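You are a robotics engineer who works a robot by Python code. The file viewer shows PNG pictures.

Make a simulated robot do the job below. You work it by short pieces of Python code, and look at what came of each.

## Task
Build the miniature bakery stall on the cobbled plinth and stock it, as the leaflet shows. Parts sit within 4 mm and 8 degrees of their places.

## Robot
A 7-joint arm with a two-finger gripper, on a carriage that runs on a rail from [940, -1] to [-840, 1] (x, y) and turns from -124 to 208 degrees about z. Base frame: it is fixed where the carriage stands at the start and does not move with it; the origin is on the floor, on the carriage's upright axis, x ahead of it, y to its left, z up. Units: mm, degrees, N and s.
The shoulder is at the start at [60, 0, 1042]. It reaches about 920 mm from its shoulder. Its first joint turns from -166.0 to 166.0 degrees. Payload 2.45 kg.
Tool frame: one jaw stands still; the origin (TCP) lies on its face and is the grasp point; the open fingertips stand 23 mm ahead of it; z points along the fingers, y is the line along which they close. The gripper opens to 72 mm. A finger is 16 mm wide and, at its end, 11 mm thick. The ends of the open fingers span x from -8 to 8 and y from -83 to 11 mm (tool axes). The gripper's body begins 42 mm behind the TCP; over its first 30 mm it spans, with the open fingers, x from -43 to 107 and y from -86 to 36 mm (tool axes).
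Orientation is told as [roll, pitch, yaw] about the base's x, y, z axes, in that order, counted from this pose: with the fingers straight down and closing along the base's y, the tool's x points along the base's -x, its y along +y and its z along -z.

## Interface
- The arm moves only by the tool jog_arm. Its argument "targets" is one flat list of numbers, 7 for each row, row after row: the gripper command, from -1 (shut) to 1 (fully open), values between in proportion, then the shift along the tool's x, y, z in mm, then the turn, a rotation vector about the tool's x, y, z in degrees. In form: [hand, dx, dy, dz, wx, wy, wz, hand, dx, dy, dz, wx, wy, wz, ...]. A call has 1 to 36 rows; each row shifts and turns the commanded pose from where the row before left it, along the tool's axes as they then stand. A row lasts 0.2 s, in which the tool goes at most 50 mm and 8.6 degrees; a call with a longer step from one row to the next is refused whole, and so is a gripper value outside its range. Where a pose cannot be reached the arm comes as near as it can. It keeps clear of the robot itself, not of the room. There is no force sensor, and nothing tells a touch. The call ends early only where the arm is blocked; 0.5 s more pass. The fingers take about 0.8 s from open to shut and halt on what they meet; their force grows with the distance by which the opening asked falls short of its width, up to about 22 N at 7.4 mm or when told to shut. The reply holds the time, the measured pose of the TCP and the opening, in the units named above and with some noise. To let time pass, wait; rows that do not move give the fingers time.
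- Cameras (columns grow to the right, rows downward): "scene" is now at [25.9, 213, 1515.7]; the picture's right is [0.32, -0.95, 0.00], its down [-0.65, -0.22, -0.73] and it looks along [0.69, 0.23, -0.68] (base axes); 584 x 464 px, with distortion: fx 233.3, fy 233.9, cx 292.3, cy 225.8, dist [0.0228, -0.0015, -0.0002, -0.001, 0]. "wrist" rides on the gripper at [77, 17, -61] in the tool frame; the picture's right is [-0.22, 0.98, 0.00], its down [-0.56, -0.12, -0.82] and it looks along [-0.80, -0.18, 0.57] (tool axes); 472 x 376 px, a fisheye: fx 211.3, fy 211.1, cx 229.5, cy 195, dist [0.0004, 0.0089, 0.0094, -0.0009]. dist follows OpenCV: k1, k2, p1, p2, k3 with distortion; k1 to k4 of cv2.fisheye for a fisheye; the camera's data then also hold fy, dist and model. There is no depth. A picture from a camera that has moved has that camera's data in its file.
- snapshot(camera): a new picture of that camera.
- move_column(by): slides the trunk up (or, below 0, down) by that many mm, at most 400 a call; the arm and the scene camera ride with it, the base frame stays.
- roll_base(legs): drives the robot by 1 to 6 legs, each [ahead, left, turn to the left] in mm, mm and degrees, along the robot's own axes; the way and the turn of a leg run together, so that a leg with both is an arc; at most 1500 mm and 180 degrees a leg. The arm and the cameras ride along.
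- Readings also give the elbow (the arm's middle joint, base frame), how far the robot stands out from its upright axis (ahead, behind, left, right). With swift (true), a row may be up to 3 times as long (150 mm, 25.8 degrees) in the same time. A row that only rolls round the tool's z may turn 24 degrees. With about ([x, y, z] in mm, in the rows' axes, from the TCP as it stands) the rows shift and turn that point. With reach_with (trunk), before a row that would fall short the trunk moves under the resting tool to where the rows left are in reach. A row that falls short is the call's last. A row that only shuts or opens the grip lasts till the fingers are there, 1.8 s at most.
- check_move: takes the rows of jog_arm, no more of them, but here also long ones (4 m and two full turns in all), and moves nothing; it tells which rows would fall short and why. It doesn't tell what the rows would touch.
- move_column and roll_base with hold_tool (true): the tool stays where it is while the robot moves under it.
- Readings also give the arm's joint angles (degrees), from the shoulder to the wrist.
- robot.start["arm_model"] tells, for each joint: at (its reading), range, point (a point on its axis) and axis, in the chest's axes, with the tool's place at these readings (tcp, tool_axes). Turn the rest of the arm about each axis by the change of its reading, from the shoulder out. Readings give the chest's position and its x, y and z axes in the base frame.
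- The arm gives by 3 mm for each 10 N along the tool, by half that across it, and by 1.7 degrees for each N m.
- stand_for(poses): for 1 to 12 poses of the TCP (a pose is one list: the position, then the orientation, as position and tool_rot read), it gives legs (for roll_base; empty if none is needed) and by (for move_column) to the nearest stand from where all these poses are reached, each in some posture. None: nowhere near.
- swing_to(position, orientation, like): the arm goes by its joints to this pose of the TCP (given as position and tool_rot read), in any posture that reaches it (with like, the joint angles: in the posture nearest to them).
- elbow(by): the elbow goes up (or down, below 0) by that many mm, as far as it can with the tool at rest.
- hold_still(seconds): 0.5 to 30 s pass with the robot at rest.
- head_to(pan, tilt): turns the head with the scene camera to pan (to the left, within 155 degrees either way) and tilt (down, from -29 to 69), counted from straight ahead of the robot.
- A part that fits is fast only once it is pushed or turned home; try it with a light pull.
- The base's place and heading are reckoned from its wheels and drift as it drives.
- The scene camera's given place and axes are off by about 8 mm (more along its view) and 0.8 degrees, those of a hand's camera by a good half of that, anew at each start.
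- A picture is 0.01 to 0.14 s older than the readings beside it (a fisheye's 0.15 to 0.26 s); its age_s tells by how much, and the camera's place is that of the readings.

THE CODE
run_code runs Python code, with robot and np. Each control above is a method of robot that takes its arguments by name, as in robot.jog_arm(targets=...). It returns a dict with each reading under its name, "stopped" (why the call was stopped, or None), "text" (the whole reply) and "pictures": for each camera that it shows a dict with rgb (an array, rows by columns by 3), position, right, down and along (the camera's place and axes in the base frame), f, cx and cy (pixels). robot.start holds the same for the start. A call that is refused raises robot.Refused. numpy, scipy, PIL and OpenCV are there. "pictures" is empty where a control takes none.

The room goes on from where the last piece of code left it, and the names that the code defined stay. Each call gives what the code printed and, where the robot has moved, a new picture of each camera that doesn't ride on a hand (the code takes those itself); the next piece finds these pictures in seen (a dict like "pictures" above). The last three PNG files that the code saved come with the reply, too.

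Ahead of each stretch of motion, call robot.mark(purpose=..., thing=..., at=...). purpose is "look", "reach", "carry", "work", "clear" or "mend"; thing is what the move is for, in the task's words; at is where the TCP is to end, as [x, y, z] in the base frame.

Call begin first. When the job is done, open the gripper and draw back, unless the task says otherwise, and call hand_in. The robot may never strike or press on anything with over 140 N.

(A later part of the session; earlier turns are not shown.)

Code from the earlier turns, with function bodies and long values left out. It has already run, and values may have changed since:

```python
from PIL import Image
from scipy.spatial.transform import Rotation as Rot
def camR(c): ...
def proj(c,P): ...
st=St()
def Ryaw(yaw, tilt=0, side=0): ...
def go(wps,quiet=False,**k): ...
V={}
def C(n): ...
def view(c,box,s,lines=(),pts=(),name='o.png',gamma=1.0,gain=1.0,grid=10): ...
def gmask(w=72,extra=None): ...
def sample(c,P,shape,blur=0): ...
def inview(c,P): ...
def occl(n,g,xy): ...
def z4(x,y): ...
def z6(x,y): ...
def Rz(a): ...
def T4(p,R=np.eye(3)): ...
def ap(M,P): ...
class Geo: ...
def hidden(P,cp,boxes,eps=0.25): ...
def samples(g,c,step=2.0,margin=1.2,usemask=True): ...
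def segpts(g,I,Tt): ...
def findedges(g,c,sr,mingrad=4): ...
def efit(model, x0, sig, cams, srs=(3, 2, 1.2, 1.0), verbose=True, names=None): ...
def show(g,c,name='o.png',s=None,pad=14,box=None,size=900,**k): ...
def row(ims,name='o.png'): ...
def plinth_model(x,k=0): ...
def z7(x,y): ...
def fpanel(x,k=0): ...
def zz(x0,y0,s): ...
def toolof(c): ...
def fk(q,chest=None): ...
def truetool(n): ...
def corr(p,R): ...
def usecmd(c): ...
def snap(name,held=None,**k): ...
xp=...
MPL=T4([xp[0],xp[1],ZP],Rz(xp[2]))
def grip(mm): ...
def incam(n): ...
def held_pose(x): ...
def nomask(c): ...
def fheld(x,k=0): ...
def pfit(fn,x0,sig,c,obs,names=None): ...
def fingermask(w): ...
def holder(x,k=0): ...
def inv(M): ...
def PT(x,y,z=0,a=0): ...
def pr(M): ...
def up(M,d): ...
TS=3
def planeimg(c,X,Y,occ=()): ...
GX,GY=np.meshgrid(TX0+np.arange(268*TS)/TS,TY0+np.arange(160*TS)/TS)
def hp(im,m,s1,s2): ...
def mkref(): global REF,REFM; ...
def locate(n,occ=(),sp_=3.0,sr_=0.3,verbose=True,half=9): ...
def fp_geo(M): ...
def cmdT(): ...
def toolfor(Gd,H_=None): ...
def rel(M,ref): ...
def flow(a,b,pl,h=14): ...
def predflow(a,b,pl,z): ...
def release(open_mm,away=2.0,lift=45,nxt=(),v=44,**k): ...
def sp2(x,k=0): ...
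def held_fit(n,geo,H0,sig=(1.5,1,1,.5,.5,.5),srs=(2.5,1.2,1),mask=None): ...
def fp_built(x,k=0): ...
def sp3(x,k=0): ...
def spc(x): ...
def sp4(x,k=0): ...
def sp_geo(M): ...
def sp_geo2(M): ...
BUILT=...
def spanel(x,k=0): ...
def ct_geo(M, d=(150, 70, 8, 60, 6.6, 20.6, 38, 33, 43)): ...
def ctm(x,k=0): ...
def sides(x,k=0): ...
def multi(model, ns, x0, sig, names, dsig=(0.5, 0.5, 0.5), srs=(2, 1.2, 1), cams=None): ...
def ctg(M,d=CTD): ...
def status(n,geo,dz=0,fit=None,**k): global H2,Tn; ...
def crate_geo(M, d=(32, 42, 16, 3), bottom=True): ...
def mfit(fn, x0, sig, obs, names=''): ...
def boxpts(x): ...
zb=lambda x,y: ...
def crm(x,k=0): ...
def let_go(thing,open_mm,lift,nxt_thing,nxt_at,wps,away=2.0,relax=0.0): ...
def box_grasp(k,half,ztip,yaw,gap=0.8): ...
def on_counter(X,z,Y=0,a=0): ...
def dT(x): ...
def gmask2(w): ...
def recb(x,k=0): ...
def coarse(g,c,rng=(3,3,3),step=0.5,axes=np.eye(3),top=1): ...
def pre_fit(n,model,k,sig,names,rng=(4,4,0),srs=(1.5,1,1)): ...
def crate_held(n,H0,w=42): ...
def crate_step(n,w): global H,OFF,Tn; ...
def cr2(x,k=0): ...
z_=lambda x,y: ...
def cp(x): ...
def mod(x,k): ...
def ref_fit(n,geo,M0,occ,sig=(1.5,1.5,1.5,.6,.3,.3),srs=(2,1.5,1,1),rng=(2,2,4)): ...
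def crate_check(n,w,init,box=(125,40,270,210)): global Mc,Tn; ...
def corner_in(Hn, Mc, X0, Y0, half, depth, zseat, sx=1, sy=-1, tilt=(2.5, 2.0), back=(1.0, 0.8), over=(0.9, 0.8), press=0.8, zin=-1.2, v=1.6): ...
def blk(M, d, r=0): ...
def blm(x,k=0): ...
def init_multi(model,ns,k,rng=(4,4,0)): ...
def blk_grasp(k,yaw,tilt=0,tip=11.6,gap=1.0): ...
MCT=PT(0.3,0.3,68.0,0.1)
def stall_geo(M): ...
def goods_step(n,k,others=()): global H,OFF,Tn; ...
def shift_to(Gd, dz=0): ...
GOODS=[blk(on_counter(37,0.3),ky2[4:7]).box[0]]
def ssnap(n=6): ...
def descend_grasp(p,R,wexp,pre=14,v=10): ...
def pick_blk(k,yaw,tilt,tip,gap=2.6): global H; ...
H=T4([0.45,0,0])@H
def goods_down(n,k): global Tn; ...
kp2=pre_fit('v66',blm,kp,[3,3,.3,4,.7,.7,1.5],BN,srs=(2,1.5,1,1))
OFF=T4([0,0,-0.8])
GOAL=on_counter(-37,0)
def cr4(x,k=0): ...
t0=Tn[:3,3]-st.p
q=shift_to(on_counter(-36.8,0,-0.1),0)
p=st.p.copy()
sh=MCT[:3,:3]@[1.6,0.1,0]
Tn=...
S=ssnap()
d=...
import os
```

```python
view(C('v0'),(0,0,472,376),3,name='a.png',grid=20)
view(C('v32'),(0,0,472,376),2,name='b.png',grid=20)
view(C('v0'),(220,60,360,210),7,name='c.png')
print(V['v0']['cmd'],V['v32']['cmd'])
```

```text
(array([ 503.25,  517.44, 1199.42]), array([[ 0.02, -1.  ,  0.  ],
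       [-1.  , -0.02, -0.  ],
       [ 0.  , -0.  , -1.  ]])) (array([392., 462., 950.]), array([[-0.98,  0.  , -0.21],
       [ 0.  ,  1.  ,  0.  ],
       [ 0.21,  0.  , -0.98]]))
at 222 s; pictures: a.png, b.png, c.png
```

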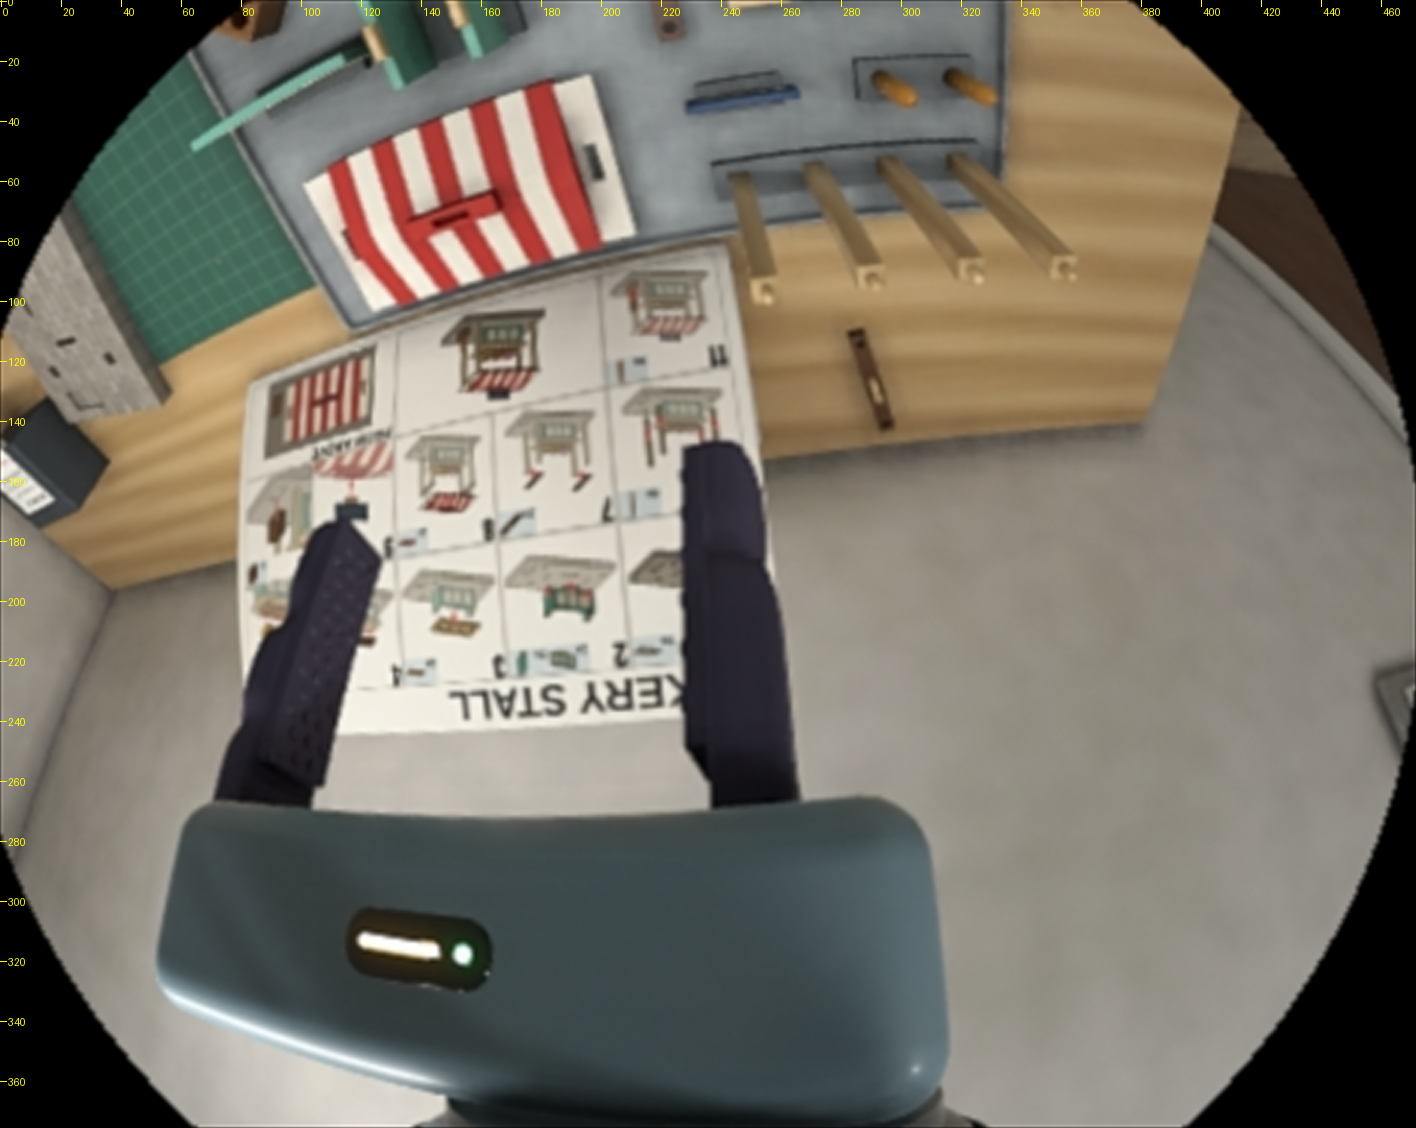

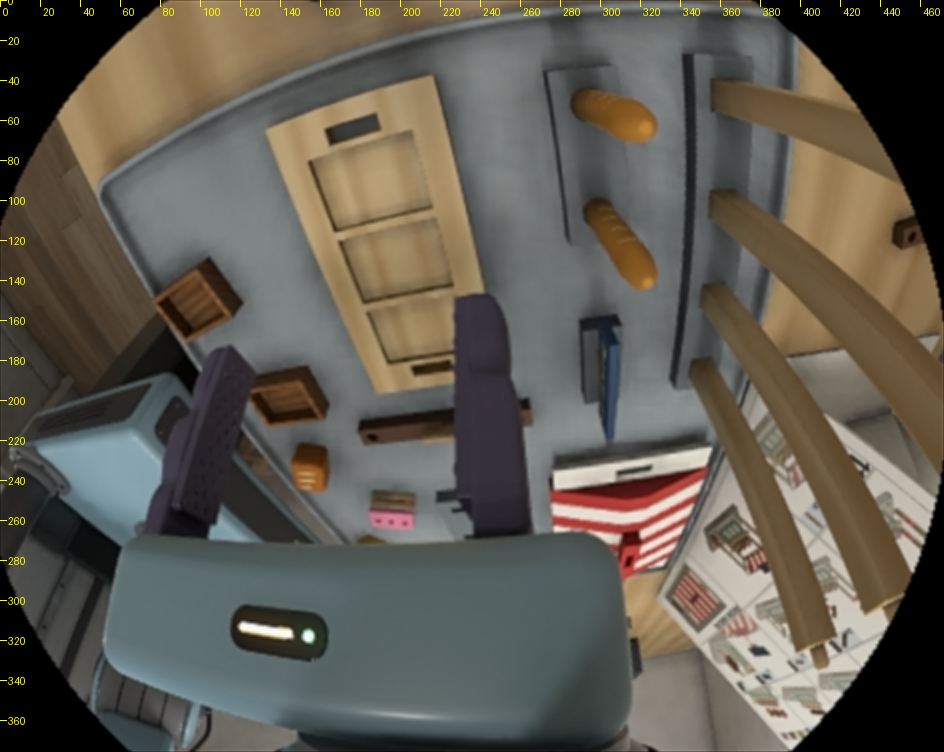

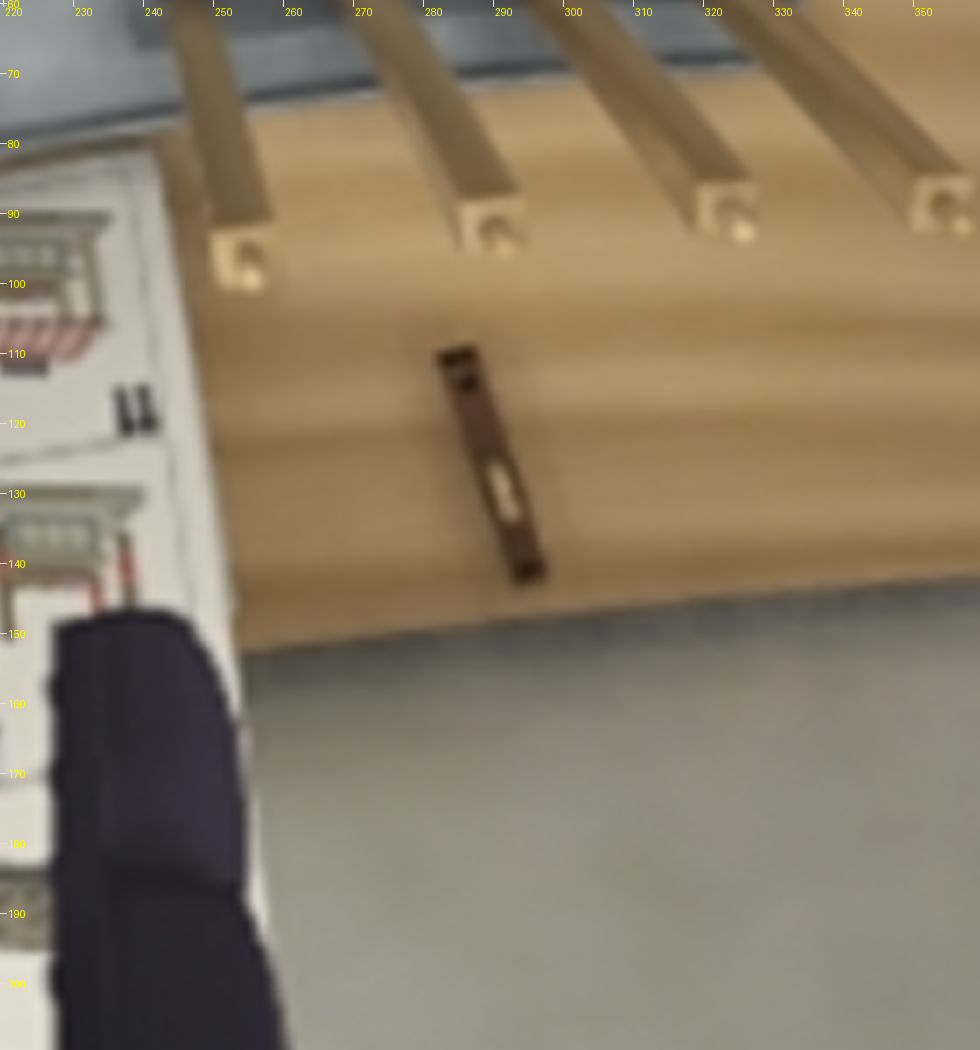

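```python
Rp=Ryaw(90)
let_go('pink cake',44,30,'first post',[475,571,993],[([960,425,1050],None,32),([560,548,1085],Rp),([474,569,1066],Rp,32,30)],away=1.2)
snap('v71')
```

```text
t 226.5 at [ 475.2  567.8 1069.5] [-0.2, -0.2, 89.7] err [ 1.2 -1.2  3.5] [ 0.2 -0.2 -0.3] w 32.1 q [-30.2  32.1 -13.8  86.3 -12.4  73.5  -4.4]
at 227 s; pictures: scene, v71.png
```

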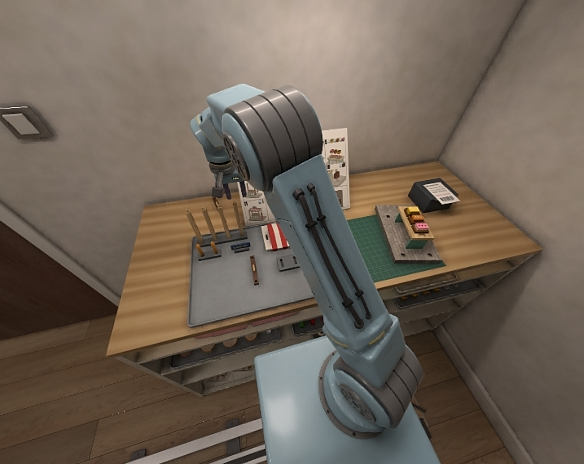

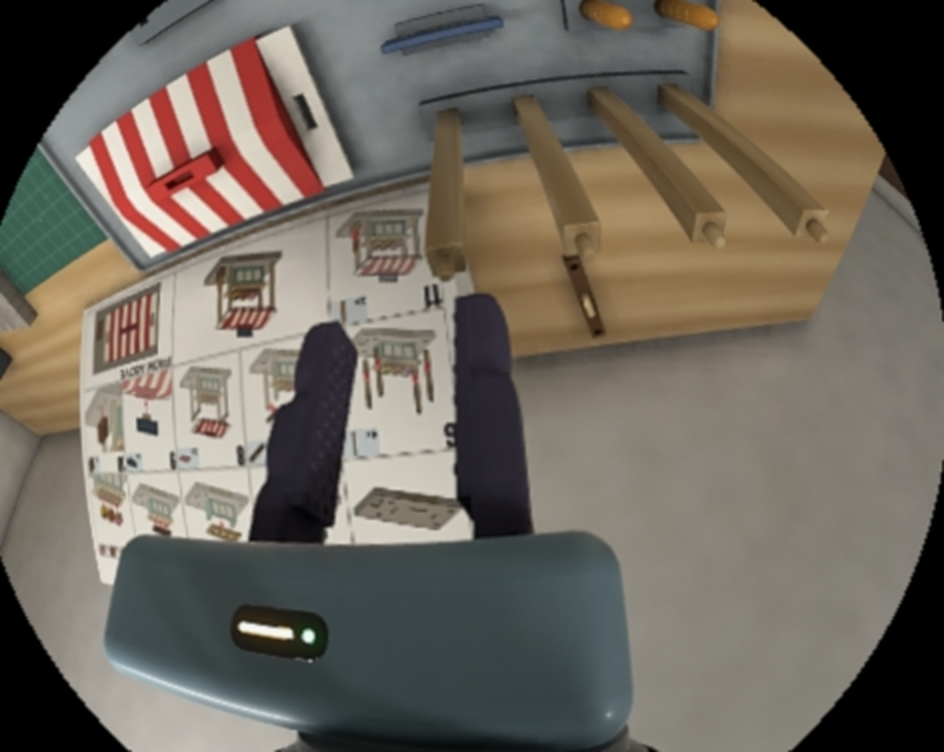

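```python
view(C('v71'),(195,35,425,150),6,name='a.png',gamma=0.9)
view(C('v32'),(325,10,472,350),4,name='b.png',gamma=0.9)
```

```text
at 227 s; pictures: a.png, b.png
```

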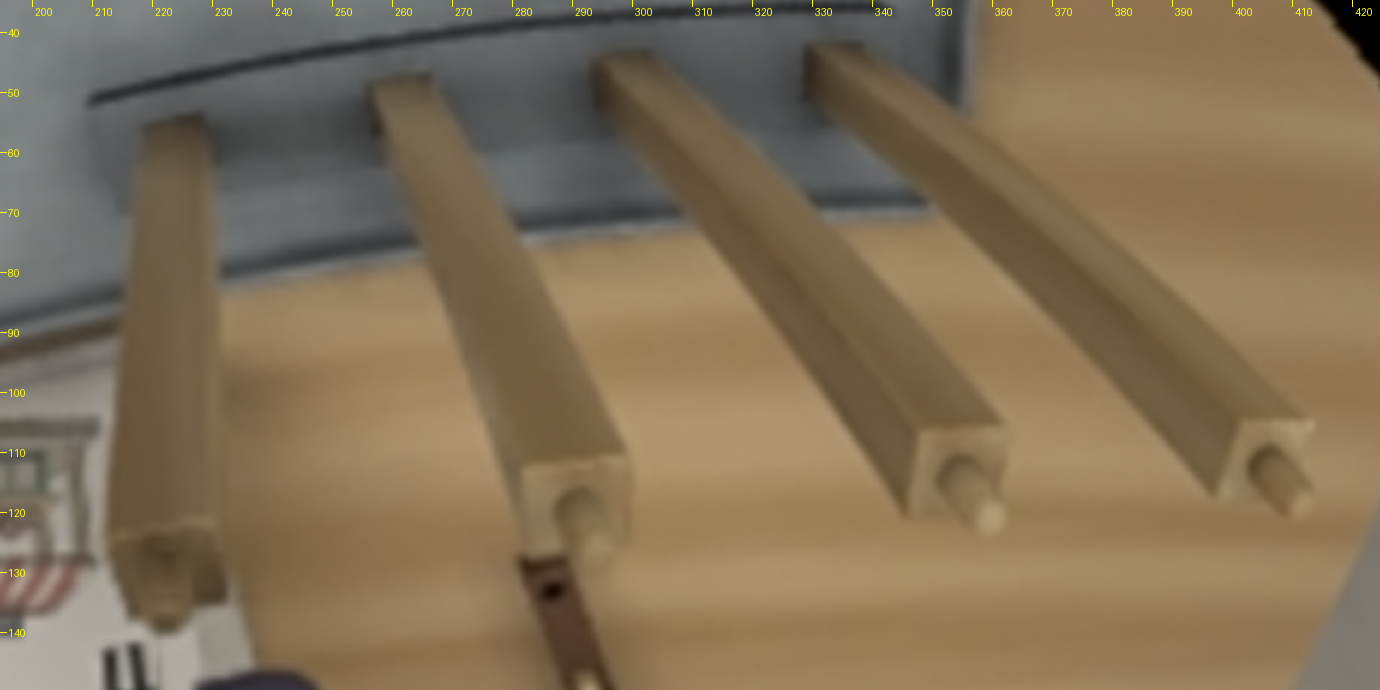

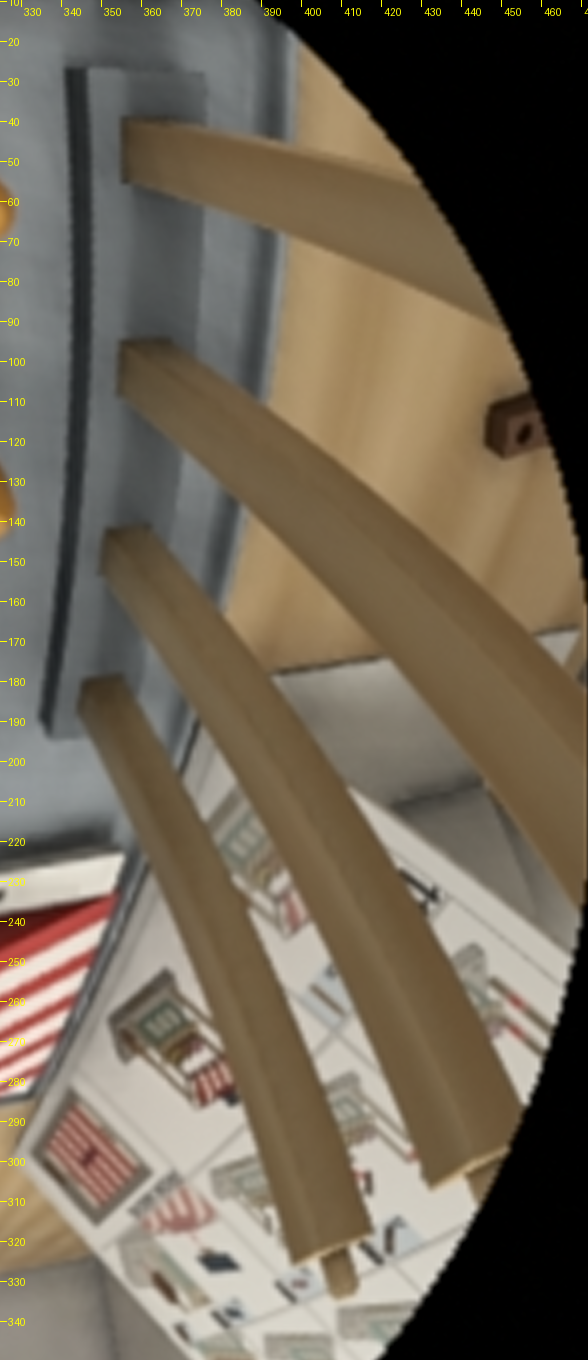

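```python
def post_geo(M,L=150,w=12,peg=True,bottom=True,ph=10,pr_=2.5):
    # M: origin at the centre of the square top (shoulder), z up
    g=Geo(); g.addbox(M,[-w/2,-w/2,-L],[w/2,w/2,0],skip='' if bottom else 'b')
    if peg: g.box.append((M,np.array([-pr_-.5,-pr_-.5,0]),np.array([pr_+.5,pr_+.5,ph])))
    return g
def posts_model(x,k=0,which=(0,1,2,3)):
    x0,y0,a,pitch,zt,zb,w=x[:7]; g=Geo(); M=T4([x0,y0,zt],Rz(a))
    for i in which:
        h=post_geo(M@T4([-i*pitch,0,0]),L=zt-zb,w=w); g.seg+=h.seg; g.box+=h.box
    return g
def ppts(x):
    x0,y0,a,pitch,zt,zb,w=x; M=T4([x0,y0,0],Rz(a)); P=[]
    for i in range(4):
        P+= [[-i*pitch+w/2,-w/2,zt],[-i*pitch-w/2,-w/2,zt],[-i*pitch+w/2,-w/2,zb],[-i*pitch-w/2,-w/2,zb]]
    return ap(M,P)
z=zz(195,35,6); c=C('v71')
uv=[z(115,537),z(218,520),z(143,127),z(205,116),z(522,463),z(627,455),z(372,84),z(432,74),z(920,431),z(1006,426),z(600,57),z(652,50),z(1241,423),z(1313,419),z(812,44),z(862,42)]
xq=pfit(ppts,[481,571,0,46,1013,861,12],[5,5,3,2,5,0.01,.5],c,uv)
xq=efit(posts_model,xq,[2,2,1,1,3,0,.5],[c],srs=(1.5,1,1),names='x y a pitch zt zb w')
show(posts_model(xq),c,name='a.png',size=1400)
xq2=multi(posts_model,['v71','v32'],xq,[2,2,1,1,3,2,.5],'x y a pitch zt zb w',dsig=(1,1,1),srs=(3,2,1.2,1))
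show(posts_model(xq2),C('v32'),name='b.png',size=1400)
```

```text
[ 477.83  573.16    0.41   46.44 1010.12  861.     11.81] res [-0.9   0.18 -0.7  -0.43  0.61  0.22 -0.27 -0.02  1.04  0.68  1.11 -0.12  0.    0.16 -0.39  0.41  0.26 -0.27  0.7  -0.23 -0.6   0.1  -0.01  0.54 -0.12 -0.75
 -0.66 -0.12 -0.53  0.29 -0.34  0.47]
x=478.32(0.09) y=571.67(0.21) a=0.25(0.07) pitch=45.86(0.12) zt=1011.94(0.31) w=11.72(0.06)
  n,med px: [(524, 0.16)]
x=478.22(0.11) y=571.40(0.39) a=0.24(0.04) pitch=45.71(0.21) zt=1012.32(0.51) zb=862.11(1.18) w=11.73(0.06) d=-0.15(0.59) d=1.72(0.11) d=0.94(0.47)
  n,med px: [(524, 0.16), (773, 0.23)]
at 227 s; pictures: a.png, b.png
```

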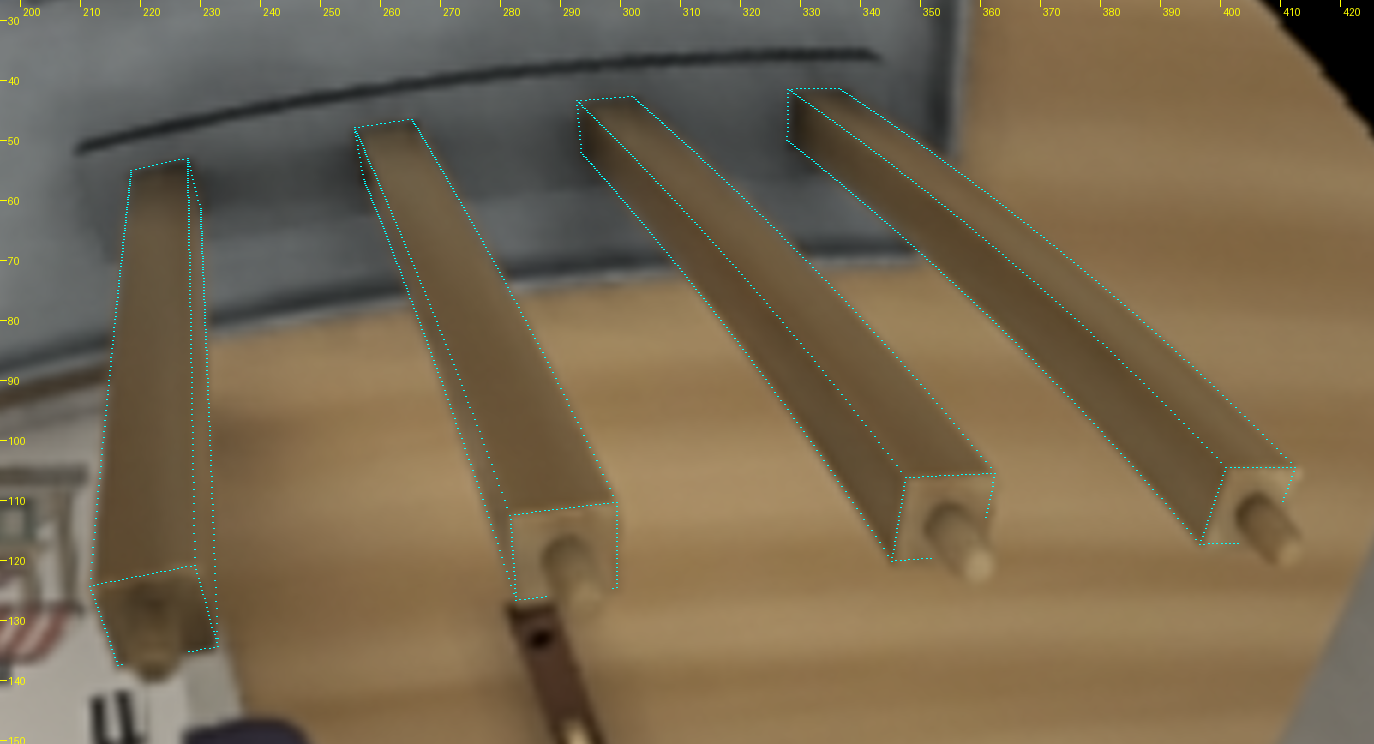

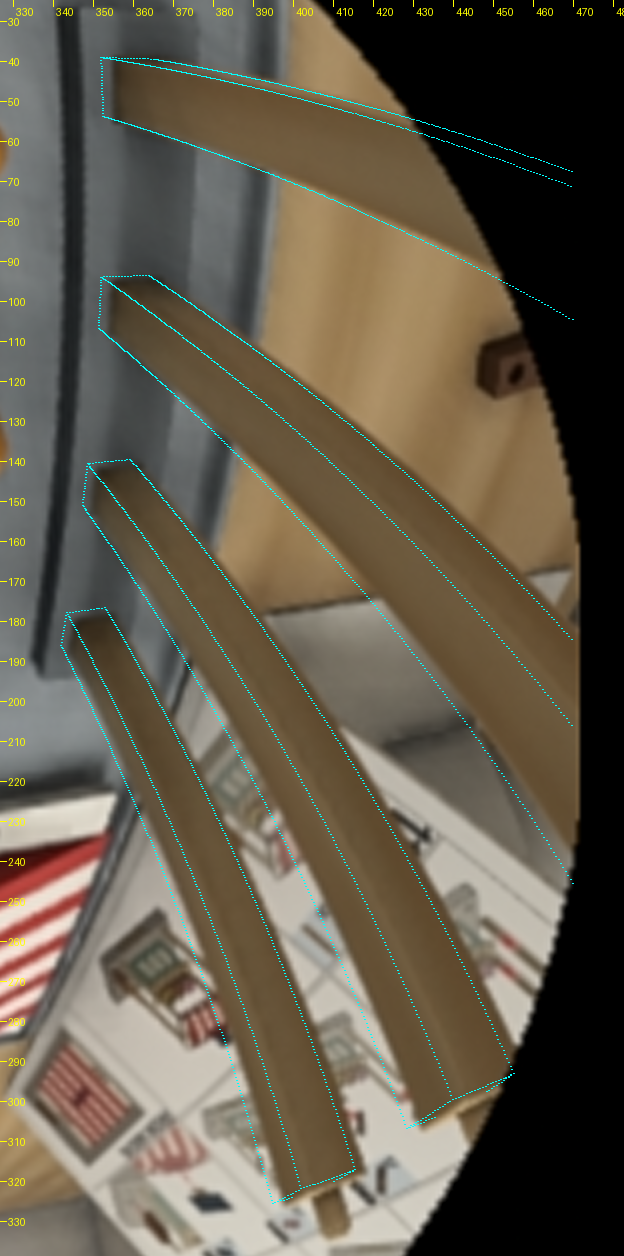

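```python
def grasp_post(x,y,yaw,z=990,pre=[]):
    R=Ryaw(yaw); p=np.array([x,y,z])+R[:,1]*6.0
    go(list(pre)+[(p+[0,0,52]+R[:,1]*2.6,R,None,25),(p+[0,0,12]+R[:,1]*2.6,R,None,22),(p,R,None,10)],sm=1.5)
    if st.m['p'][2]-p[2]>5.5: raise RuntimeError('high')
    grip(0)
    if abs(st.m['w']-11)>2.6: raise RuntimeError('odd width')
robot.mark(purpose='reach',thing='first post',at=[472.3,571.7,990])
grasp_post(478.3,571.7,90.25)
snap('v72')
```

```text
t 228.4 at [473.9 572.  991.5] [-0.2, -0.2, 90.4] err [1.6  0.33 1.5 ] [ 0.2  -0.2   0.15] w 32.1 q [-29.2  37.5 -12.3  91.2  -7.1  61.1  -1.9]
t 229.2 at [474.  571.9 991.6] [-0.2, -0.2, 90.3] err [1.7  0.23 1.6 ] [ 0.2  -0.2   0.05] w 10.7 q [-29.2  37.5 -12.3  91.2  -7.2  61.1  -1.9]
at 230 s; pictures: scene, v72.png
```

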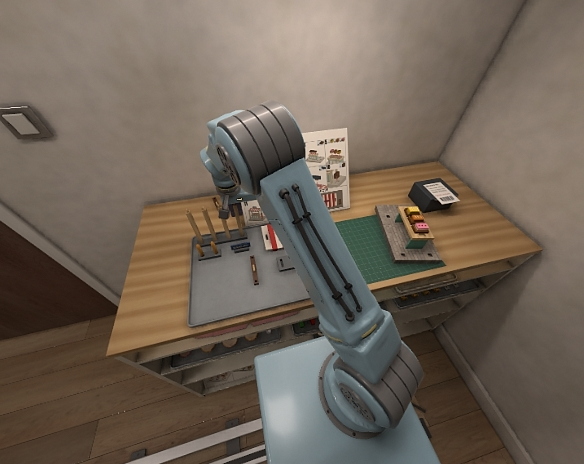

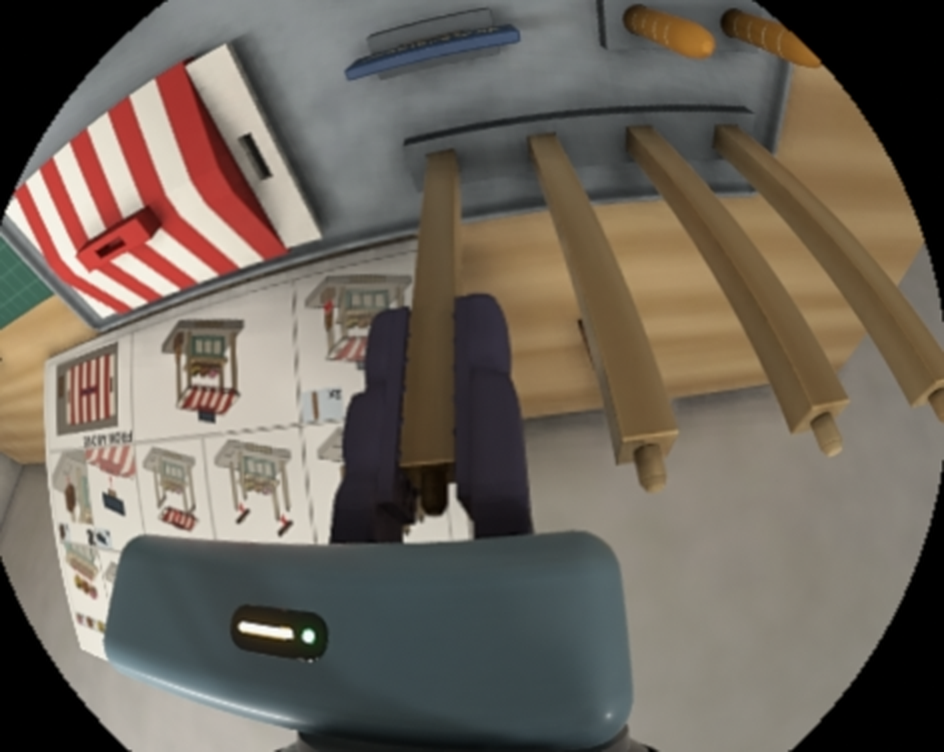

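```python
V['v72']['mask']=gmask(12)
pm=lambda x,k=0: posts_model(x,k,(1,2,3))
xa=efit(pm,xq,[2,2,1,1,3,2,.5],[C('v72')],srs=(3,2,1.2,1),names='x y a pitch zt zb w')
xb=multi(pm,['v72','v71'],xa,[2,2,1,1,3,2,.5],'x y a pitch zt zb w',dsig=(.4,.4,.4),srs=(2,1.2,1))
xc=efit(pm,np.r_[xb[:3],46,xb[4:]],[2,2,1,0,3,2,.5],[C('v72')],srs=(1.2,1),names='x y a pitch zt zb w')
show(posts_model(xc),C('v72'),name='a.png',size=1400)
view(C('v72'),(300,195,450,255),9,name='b.png')
```

```text
x=478.28(0.22) y=571.29(0.71) a=-0.11(0.08) pitch=46.23(0.40) zt=1012.60(0.32) zb=861.23(1.63) w=11.82(0.11)
  n,med px: [(735, 0.12)]
x=478.11(0.13) y=570.75(0.40) a=-0.10(0.06) pitch=45.90(0.22) zt=1012.85(0.19) zb=862.62(0.93) w=11.73(0.06) d=0.44(0.08) d=0.05(0.09) d=-0.21(0.35)
  n,med px: [(735, 0.12), (425, 0.15)]
x=478.17(0.06) y=570.86(0.20) a=-0.12(0.08) zt=1012.79(0.07) zb=862.23(0.39) w=11.76(0.03)
  n,med px: [(734, 0.12)]
at 230 s; pictures: a.png, b.png
```

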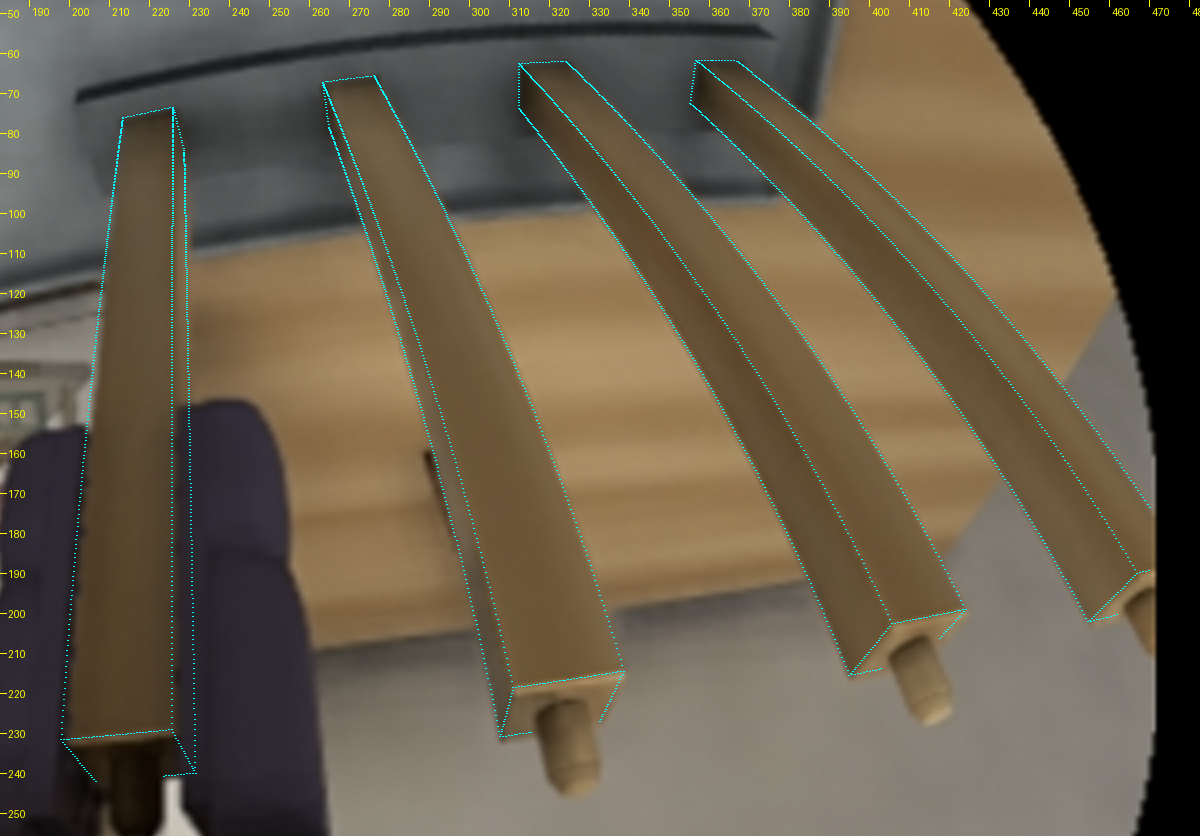

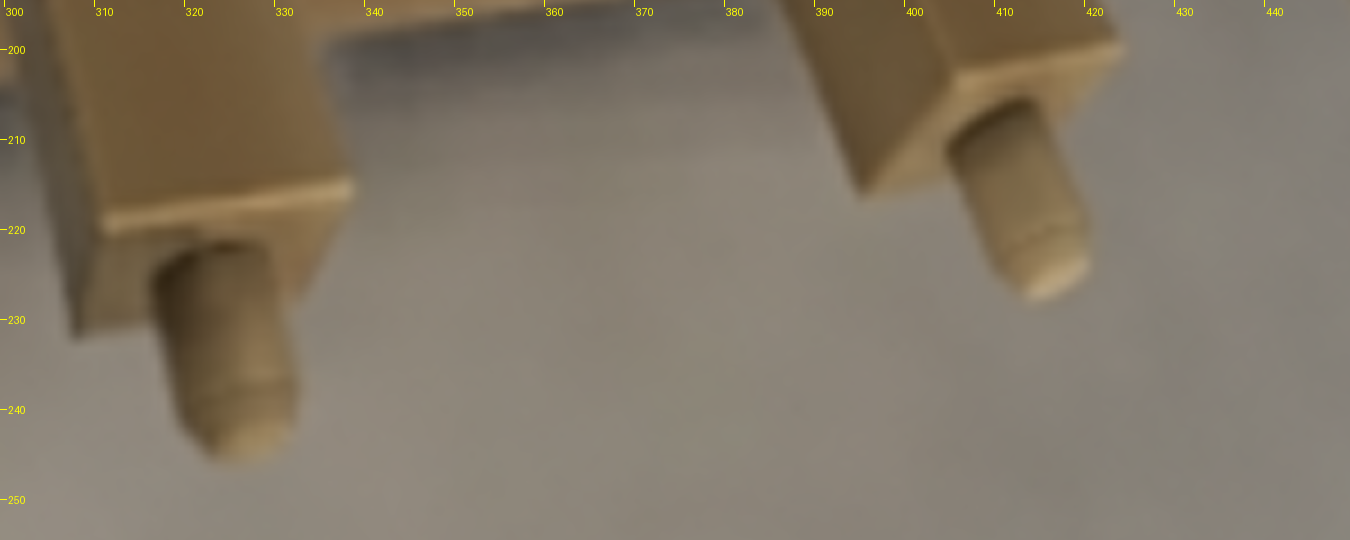

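```python
LP=160.
def pgeo(M,L=None,bottom=True):   # M at the post's foot
    L=LP if L is None else L
    return post_geo(M@T4([0,0,L]),L=L,w=11.8,bottom=bottom,ph=11,pr_=3)
H=inv(cmdT())@T4([477.7,571.0,1013-LP],Rz(90.25)); print(H)
print('OFF',rel(OFF,np.eye(4)))
OFF=np.eye(4)
GOAL=PT(88,44,0)
p,R=pr(toolfor(up(GOAL,12)))
robot.mark(purpose='carry',thing='first post',at=(p-[0,0,22]).tolist())
p0=st.p.copy()
go([(p0+[0,0,14],None,None,9),(p0+[0,0,50],None,None,25),([560,556,1080],None),(p+[-70,0,50],R),(p+[0,0,20],R,None,30),(p,R,None,16)],sm=1.5)
snap('v73')
```

```text
[[ -1.    0.    0.    0.7]
 [ -0.    1.    0.   -5.4]
 [  0.    0.   -1.  137. ]
 [  0.    0.    0.    1. ]]
OFF [ 1.45 -0.69  0.02 -0.4  -0.15 -0.16]
t 234.2 at [1024.5  528.3 1022. ] [0.1, 0.1, 76.3] err [ 2.1  -1.1   1.44] [-0.07  0.12  0.05] w 10.7 q [ 24.8  39.7 -20.4  82.5  -4.7  71.1 -53.2]
at 235 s; pictures: scene, v73.png
```

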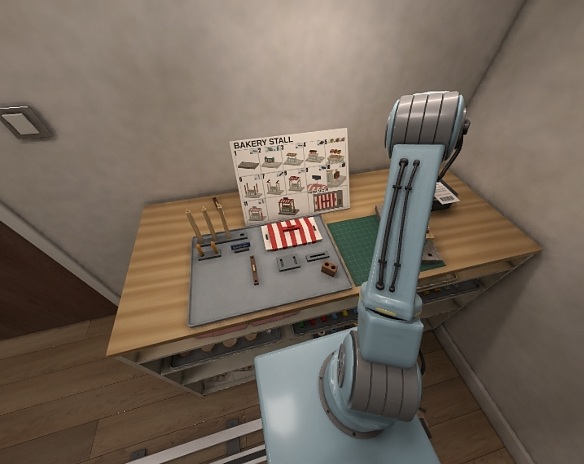

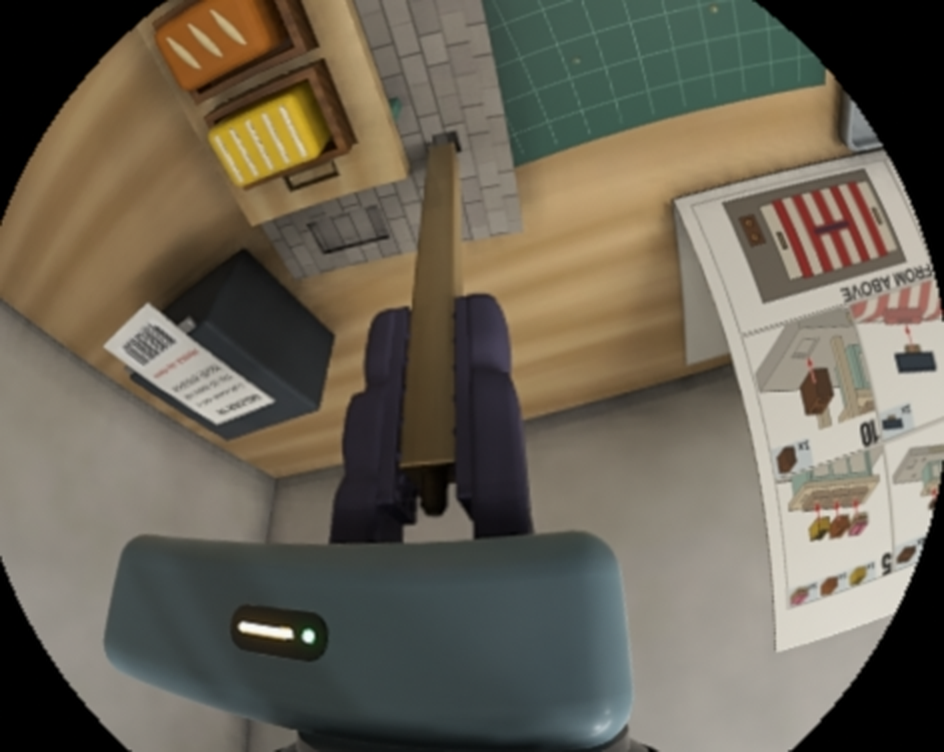

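```python
n='v73'
Tn=locate(n,pgeo(cmdT()@H).box+BUILT.box,sp_=3); print('part vs goal',rel(Tn@H,GOAL))
g=pgeo(Tn@H); g.addrect(MPL,88,44,12.6,12.6)
a=show(g,C(n),name=None,box=(200,55,245,100),s=14,gamma=0.8)
b=view(C(n),(200,55,245,100),14,name=None,gamma=0.8)
row([a,b],'a.png')
print(GX.min(),GX.max(),GY.min(),GY.max(),TS)
```

```text
v73 located with 59 med px 0.08 tool-cmd [ 0.82 -0.3   1.92] [-0.09 -0.    0.02] sd [0.58 0.84 0.67]
part vs goal [-0.3  -0.92 13.93 -0.02  0.08  0.02]
-112.0 155.66666666666669 -80.0 79.66666666666666 3
at 235 s; pictures: a.png
```

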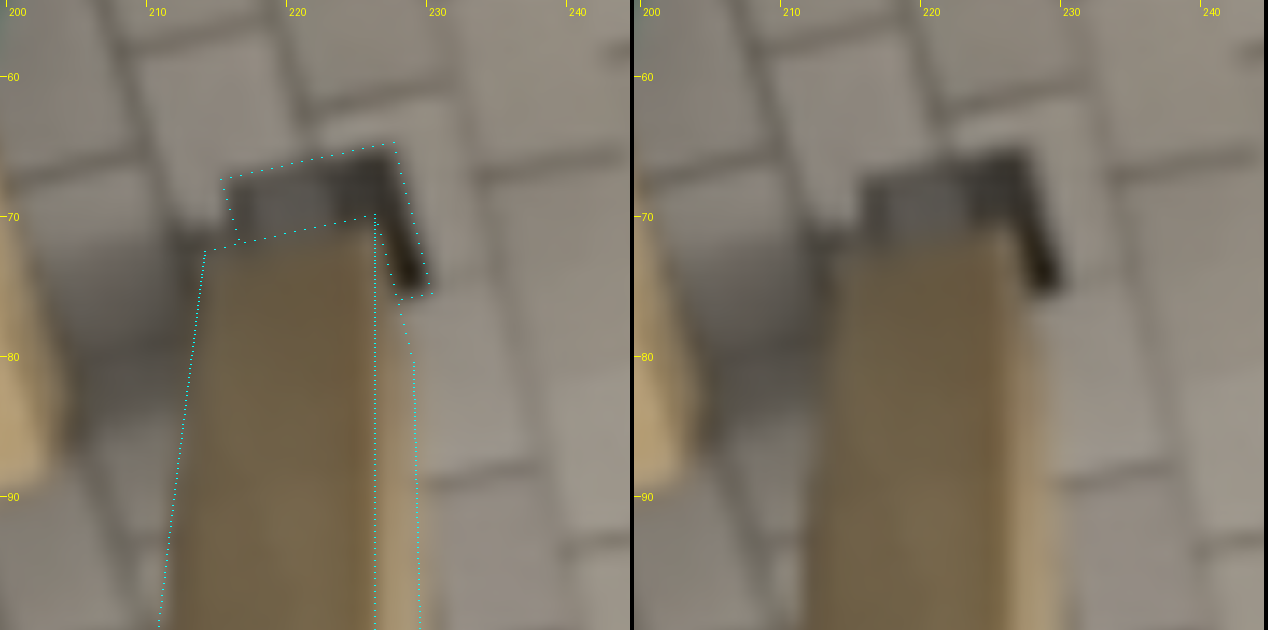

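```python
def post_inhand(n,H0,L=None,verbose=True,sig=(1.0,.7,0.5,.6,.3,.3,3)):
    # parameters about the grip point; last one: visible length
    L=LP if L is None else L
    ci=incam(n); m=np.ones((376,472),bool); m[262:]=0; m[147:228]=0; m[228:,:203]=0; m[228:,224:]=0; m[236:]=0; ci['mask']=m
    def f(x): return T4(x[:3])@T4([0,0,0],Rot.from_rotvec(x[3:6],degrees=True).as_matrix())@H0
    def mod(x,k): return post_geo(f(x)@T4([0,0,L]),L=L+x[6],w=11.8)
    x=efit(mod,np.zeros(7),sig,[ci],srs=(2,1.2,1),names='dx dy dz rx ry rz dL',verbose=verbose)
    return f(x),x[6]
H73,dL=post_inhand('v73',H); print(H73[:3,3],dL)
H73b,dL=post_inhand('v73',H,sig=(.3,.7,0.5,.6,.001,.3,3)); print(H73b[:3,3],dL)
def holefit(n,X,Y,occ):
    def mod(x,k):
        g=Geo(); g.addrect(MPL,X+x[0],Y+x[1],12.6+x[2],12.6+x[2]); g.box+=occ; return g
    return efit(mod,[0,0,0],[1,1,.3],[C(n)],srs=(1.5,1),names='dX dY ds')
holefit('v73',88,44,[(M,lo-1,hi+1) for M,lo,hi in pgeo(Tn@H73).box]+BUILT.box)
a=view(C('v71'),(170,160,230,215),12,name=None); 
row([a.rotate(180),view(C('v32'),(420,230,472,285),12,name=None)],'b.png')
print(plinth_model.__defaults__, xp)
```

```text
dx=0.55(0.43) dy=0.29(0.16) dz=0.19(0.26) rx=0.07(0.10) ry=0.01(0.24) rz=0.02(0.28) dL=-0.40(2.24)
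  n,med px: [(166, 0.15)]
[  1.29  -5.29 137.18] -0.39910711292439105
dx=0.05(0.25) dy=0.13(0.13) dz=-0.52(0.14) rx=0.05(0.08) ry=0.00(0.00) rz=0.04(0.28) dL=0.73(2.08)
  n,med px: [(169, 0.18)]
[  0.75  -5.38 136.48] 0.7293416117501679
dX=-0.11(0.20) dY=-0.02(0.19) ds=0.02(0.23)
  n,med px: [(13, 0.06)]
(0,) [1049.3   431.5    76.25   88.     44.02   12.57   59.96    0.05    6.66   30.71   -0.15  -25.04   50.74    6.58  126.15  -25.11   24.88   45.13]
at 235 s; pictures: b.png
```

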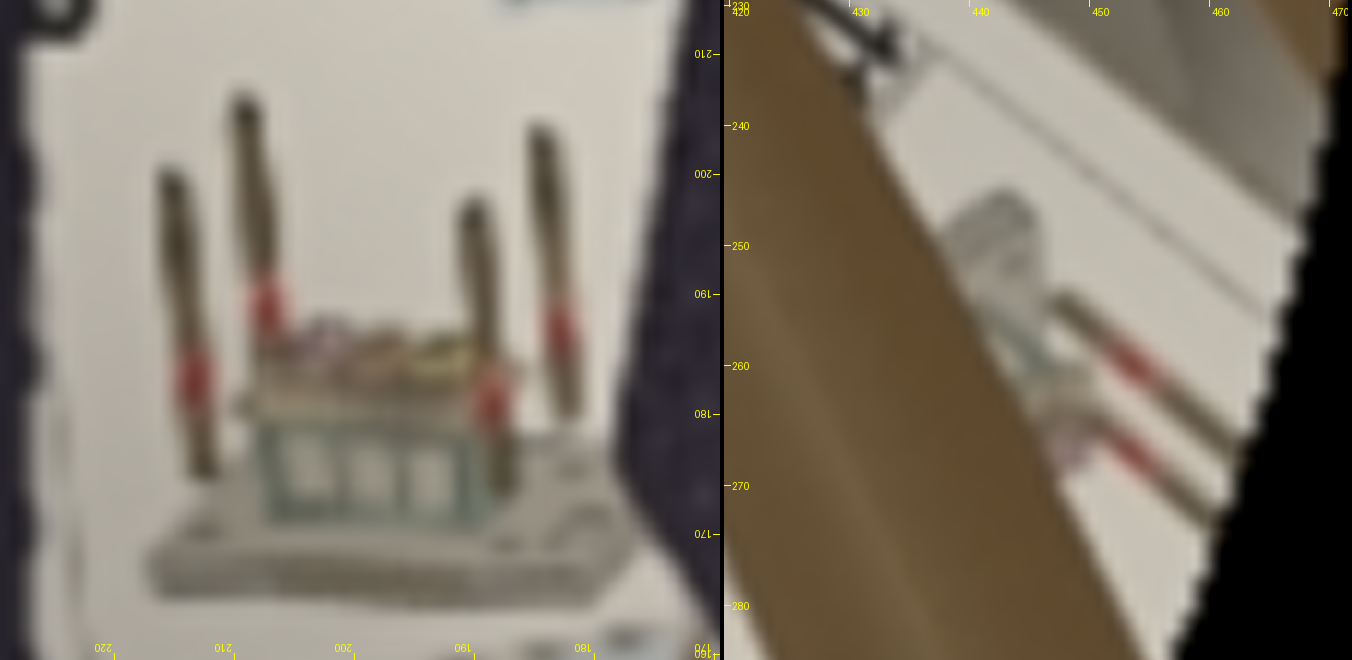

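```python
def chroma(c):
    d=dict(c); r=c['rgb']; k=np.clip((r[...,0]-r[...,2])*4+20,0,255); d['rgb']=np.dstack([k,k,k]).astype(np.float32); d.pop('spl',None); return d
g=pgeo(Tn@H73b); g.addrect(MPL,88,44,12.6,12.6)
a=show(g,chroma(C('v73')),name=None,box=(200,55,245,100),s=14)
b=show(g,C('v73'),name=None,box=(200,55,245,100),s=14,gamma=0.8)
row([a,b],'a.png')
r=V['v73']['rgb']
for v in range(64,79): print(v,r[v,218:222].mean(0).round(0),r[v,223:226].mean(0).round(0))
print(proj(incam('v73'),ap(H73b,[[-5.9,0,0],[-5.9,0,2],[-4.9,0,0]])))
```

```text
64 [118. 111. 101.] [124. 119. 109.]
65 [118. 111. 102.] [104.  98.  90.]
66 [101.  96.  88.] [65. 61. 54.]
67 [75. 70. 64.] [47. 44. 39.]
68 [69. 65. 59.] [48. 45. 40.]
69 [69. 65. 60.] [49. 46. 40.]
70 [69. 65. 60.] [54. 49. 41.]
71 [70. 65. 56.] [68. 59. 47.]
72 [72. 65. 52.] [79. 68. 50.]
73 [77. 66. 49.] [84. 69. 49.]
74 [80. 67. 48.] [83. 68. 46.]
75 [81. 68. 47.] [83. 68. 46.]
76 [82. 68. 46.] [83. 67. 45.]
77 [82. 68. 47.] [84. 68. 45.]
78 [83. 69. 47.] [85. 69. 46.]
[[220.21  71.31]
 [220.16  72.06]
 [220.46  72.22]]
at 235 s; pictures: a.png
```

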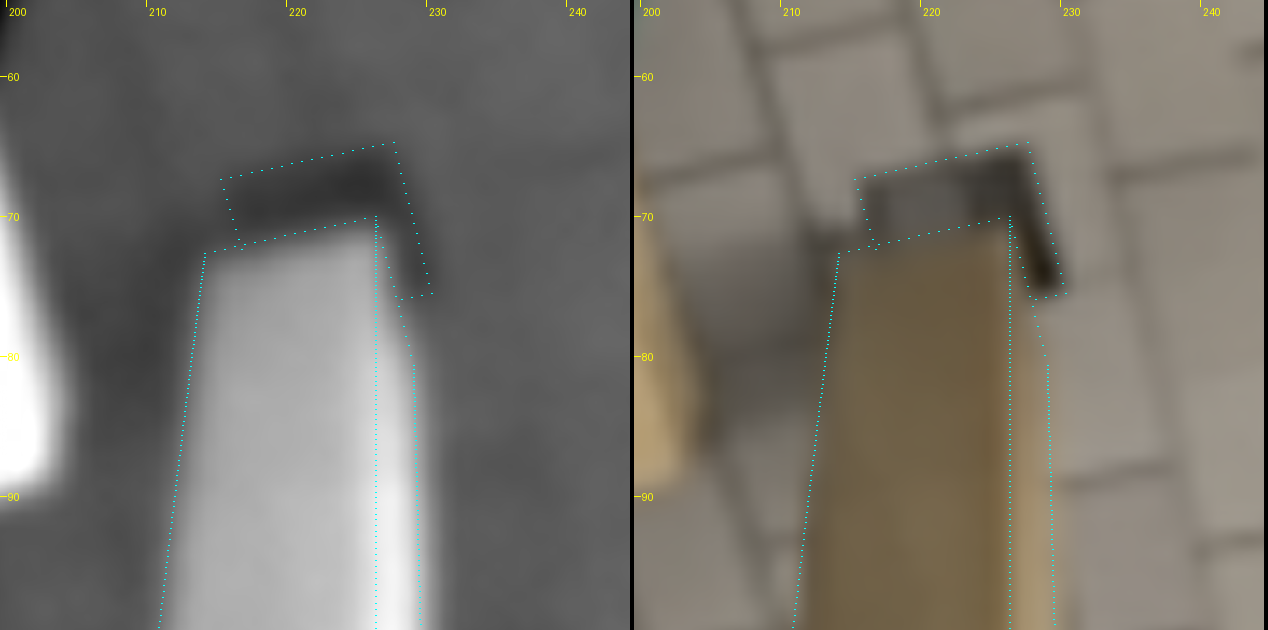

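```python
H=H73b.copy(); H[:3,3]=[0.9,-5.2,137.0]
go([(shift_to(GOAL,2.5),None,None,8)],sm=1)
status('v74',pgeo,dz=1.5)
def footview(n,X,Y,name='a.png'):
    g=pgeo(Tn@H); g.addrect(MPL,X,Y,12.6,12.6); u,v=proj(C(n),ap(MPL,[[X,Y,0]]))[0]; box=(u-20,v-20,u+20,v+20)
    row([show(g,C(n),name=None,box=box,s=12,gamma=0.8),view(C(n),box,12,name=None,gamma=0.8),show(g,chroma(C(n)),name=None,box=box,s=12)],name)
footview('v74',88,44)
```

```text
t 235.6 at [1022.8  529.2 1010.8] [0.1, 0.1, 76.2] err [ 0.99 -0.85  1.67] [-0.07  0.12 -0.05] w 10.7 q [ 24.1  40.6 -21.5  83.2  -3.   69.7 -53.5]
v74 located with 45 med px 0.06 tool-cmd [0.87 0.49 2.18] [-0.07 -0.01 -0.02] sd [0.55 0.8  0.69]
part vs goal [ 0.81  0.13  2.76 -0.07  0.07 -0.06]
at 236 s; pictures: scene, a.png
```

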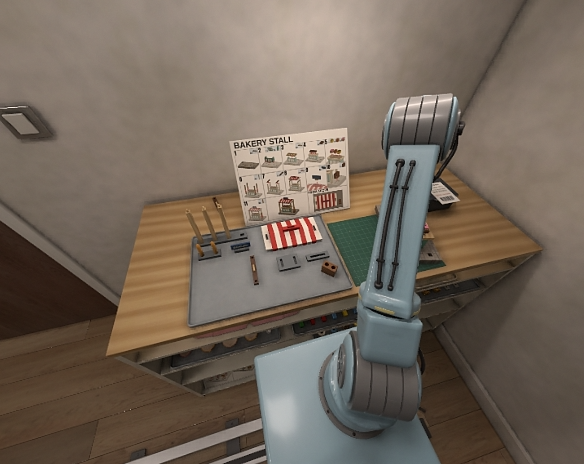

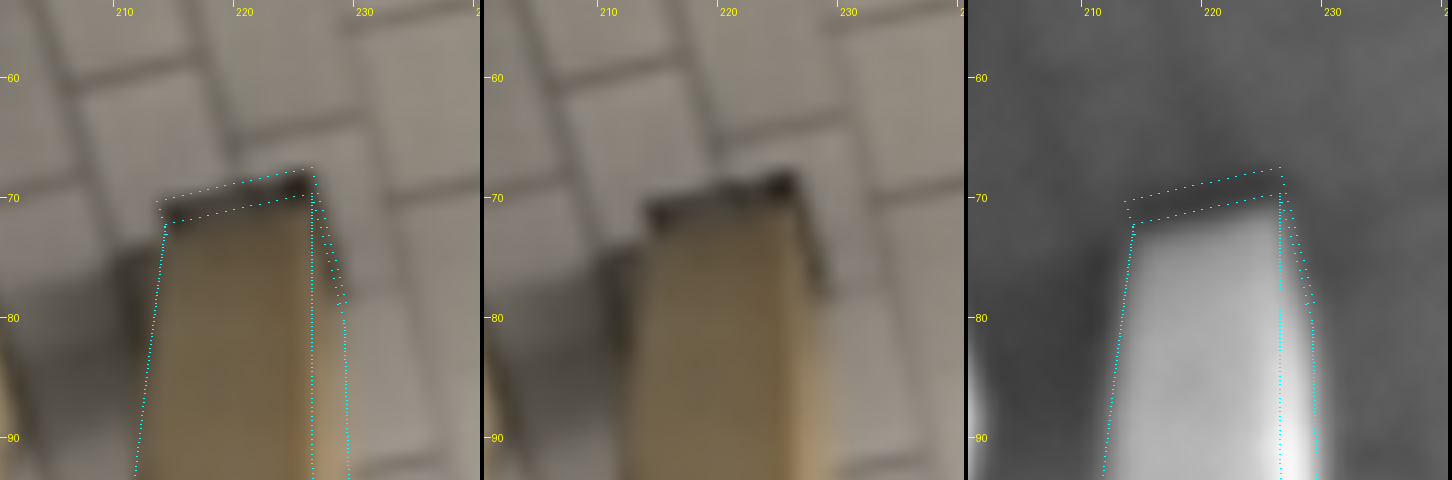

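```python
q=shift_to(PT(87.8,44,0),0); z0=st.m['p'][2]-st.p[2]
go([(q+[0,0,1.6],None,None,2),(q+[0,0,-4],None,None,2.5)],sm=1)
print('give',st.m['p'][2]-st.p[2]-z0)
status('v75',pgeo,dz=2); footview('v75',88,44)
```

```text
t 237.3 at [1022.3  527.2 1003.2] [0.1, 0.1, 76.3] err [ 0.6  -1.85  0.83] [-0.07  0.12  0.05] w 10.7 q [ 24.2  41.  -21.3  83.9  -2.4  68.4 -53.3]
give -1.1447689479304017
v75 located with 45 med px 0.04 tool-cmd [0.55 0.35 1.34] [-0.07  0.01  0.01] sd [0.5  0.75 0.66]
part vs goal [-0.41  0.31 -4.84 -0.06  0.07 -0.03]
at 238 s; pictures: scene, a.png
```

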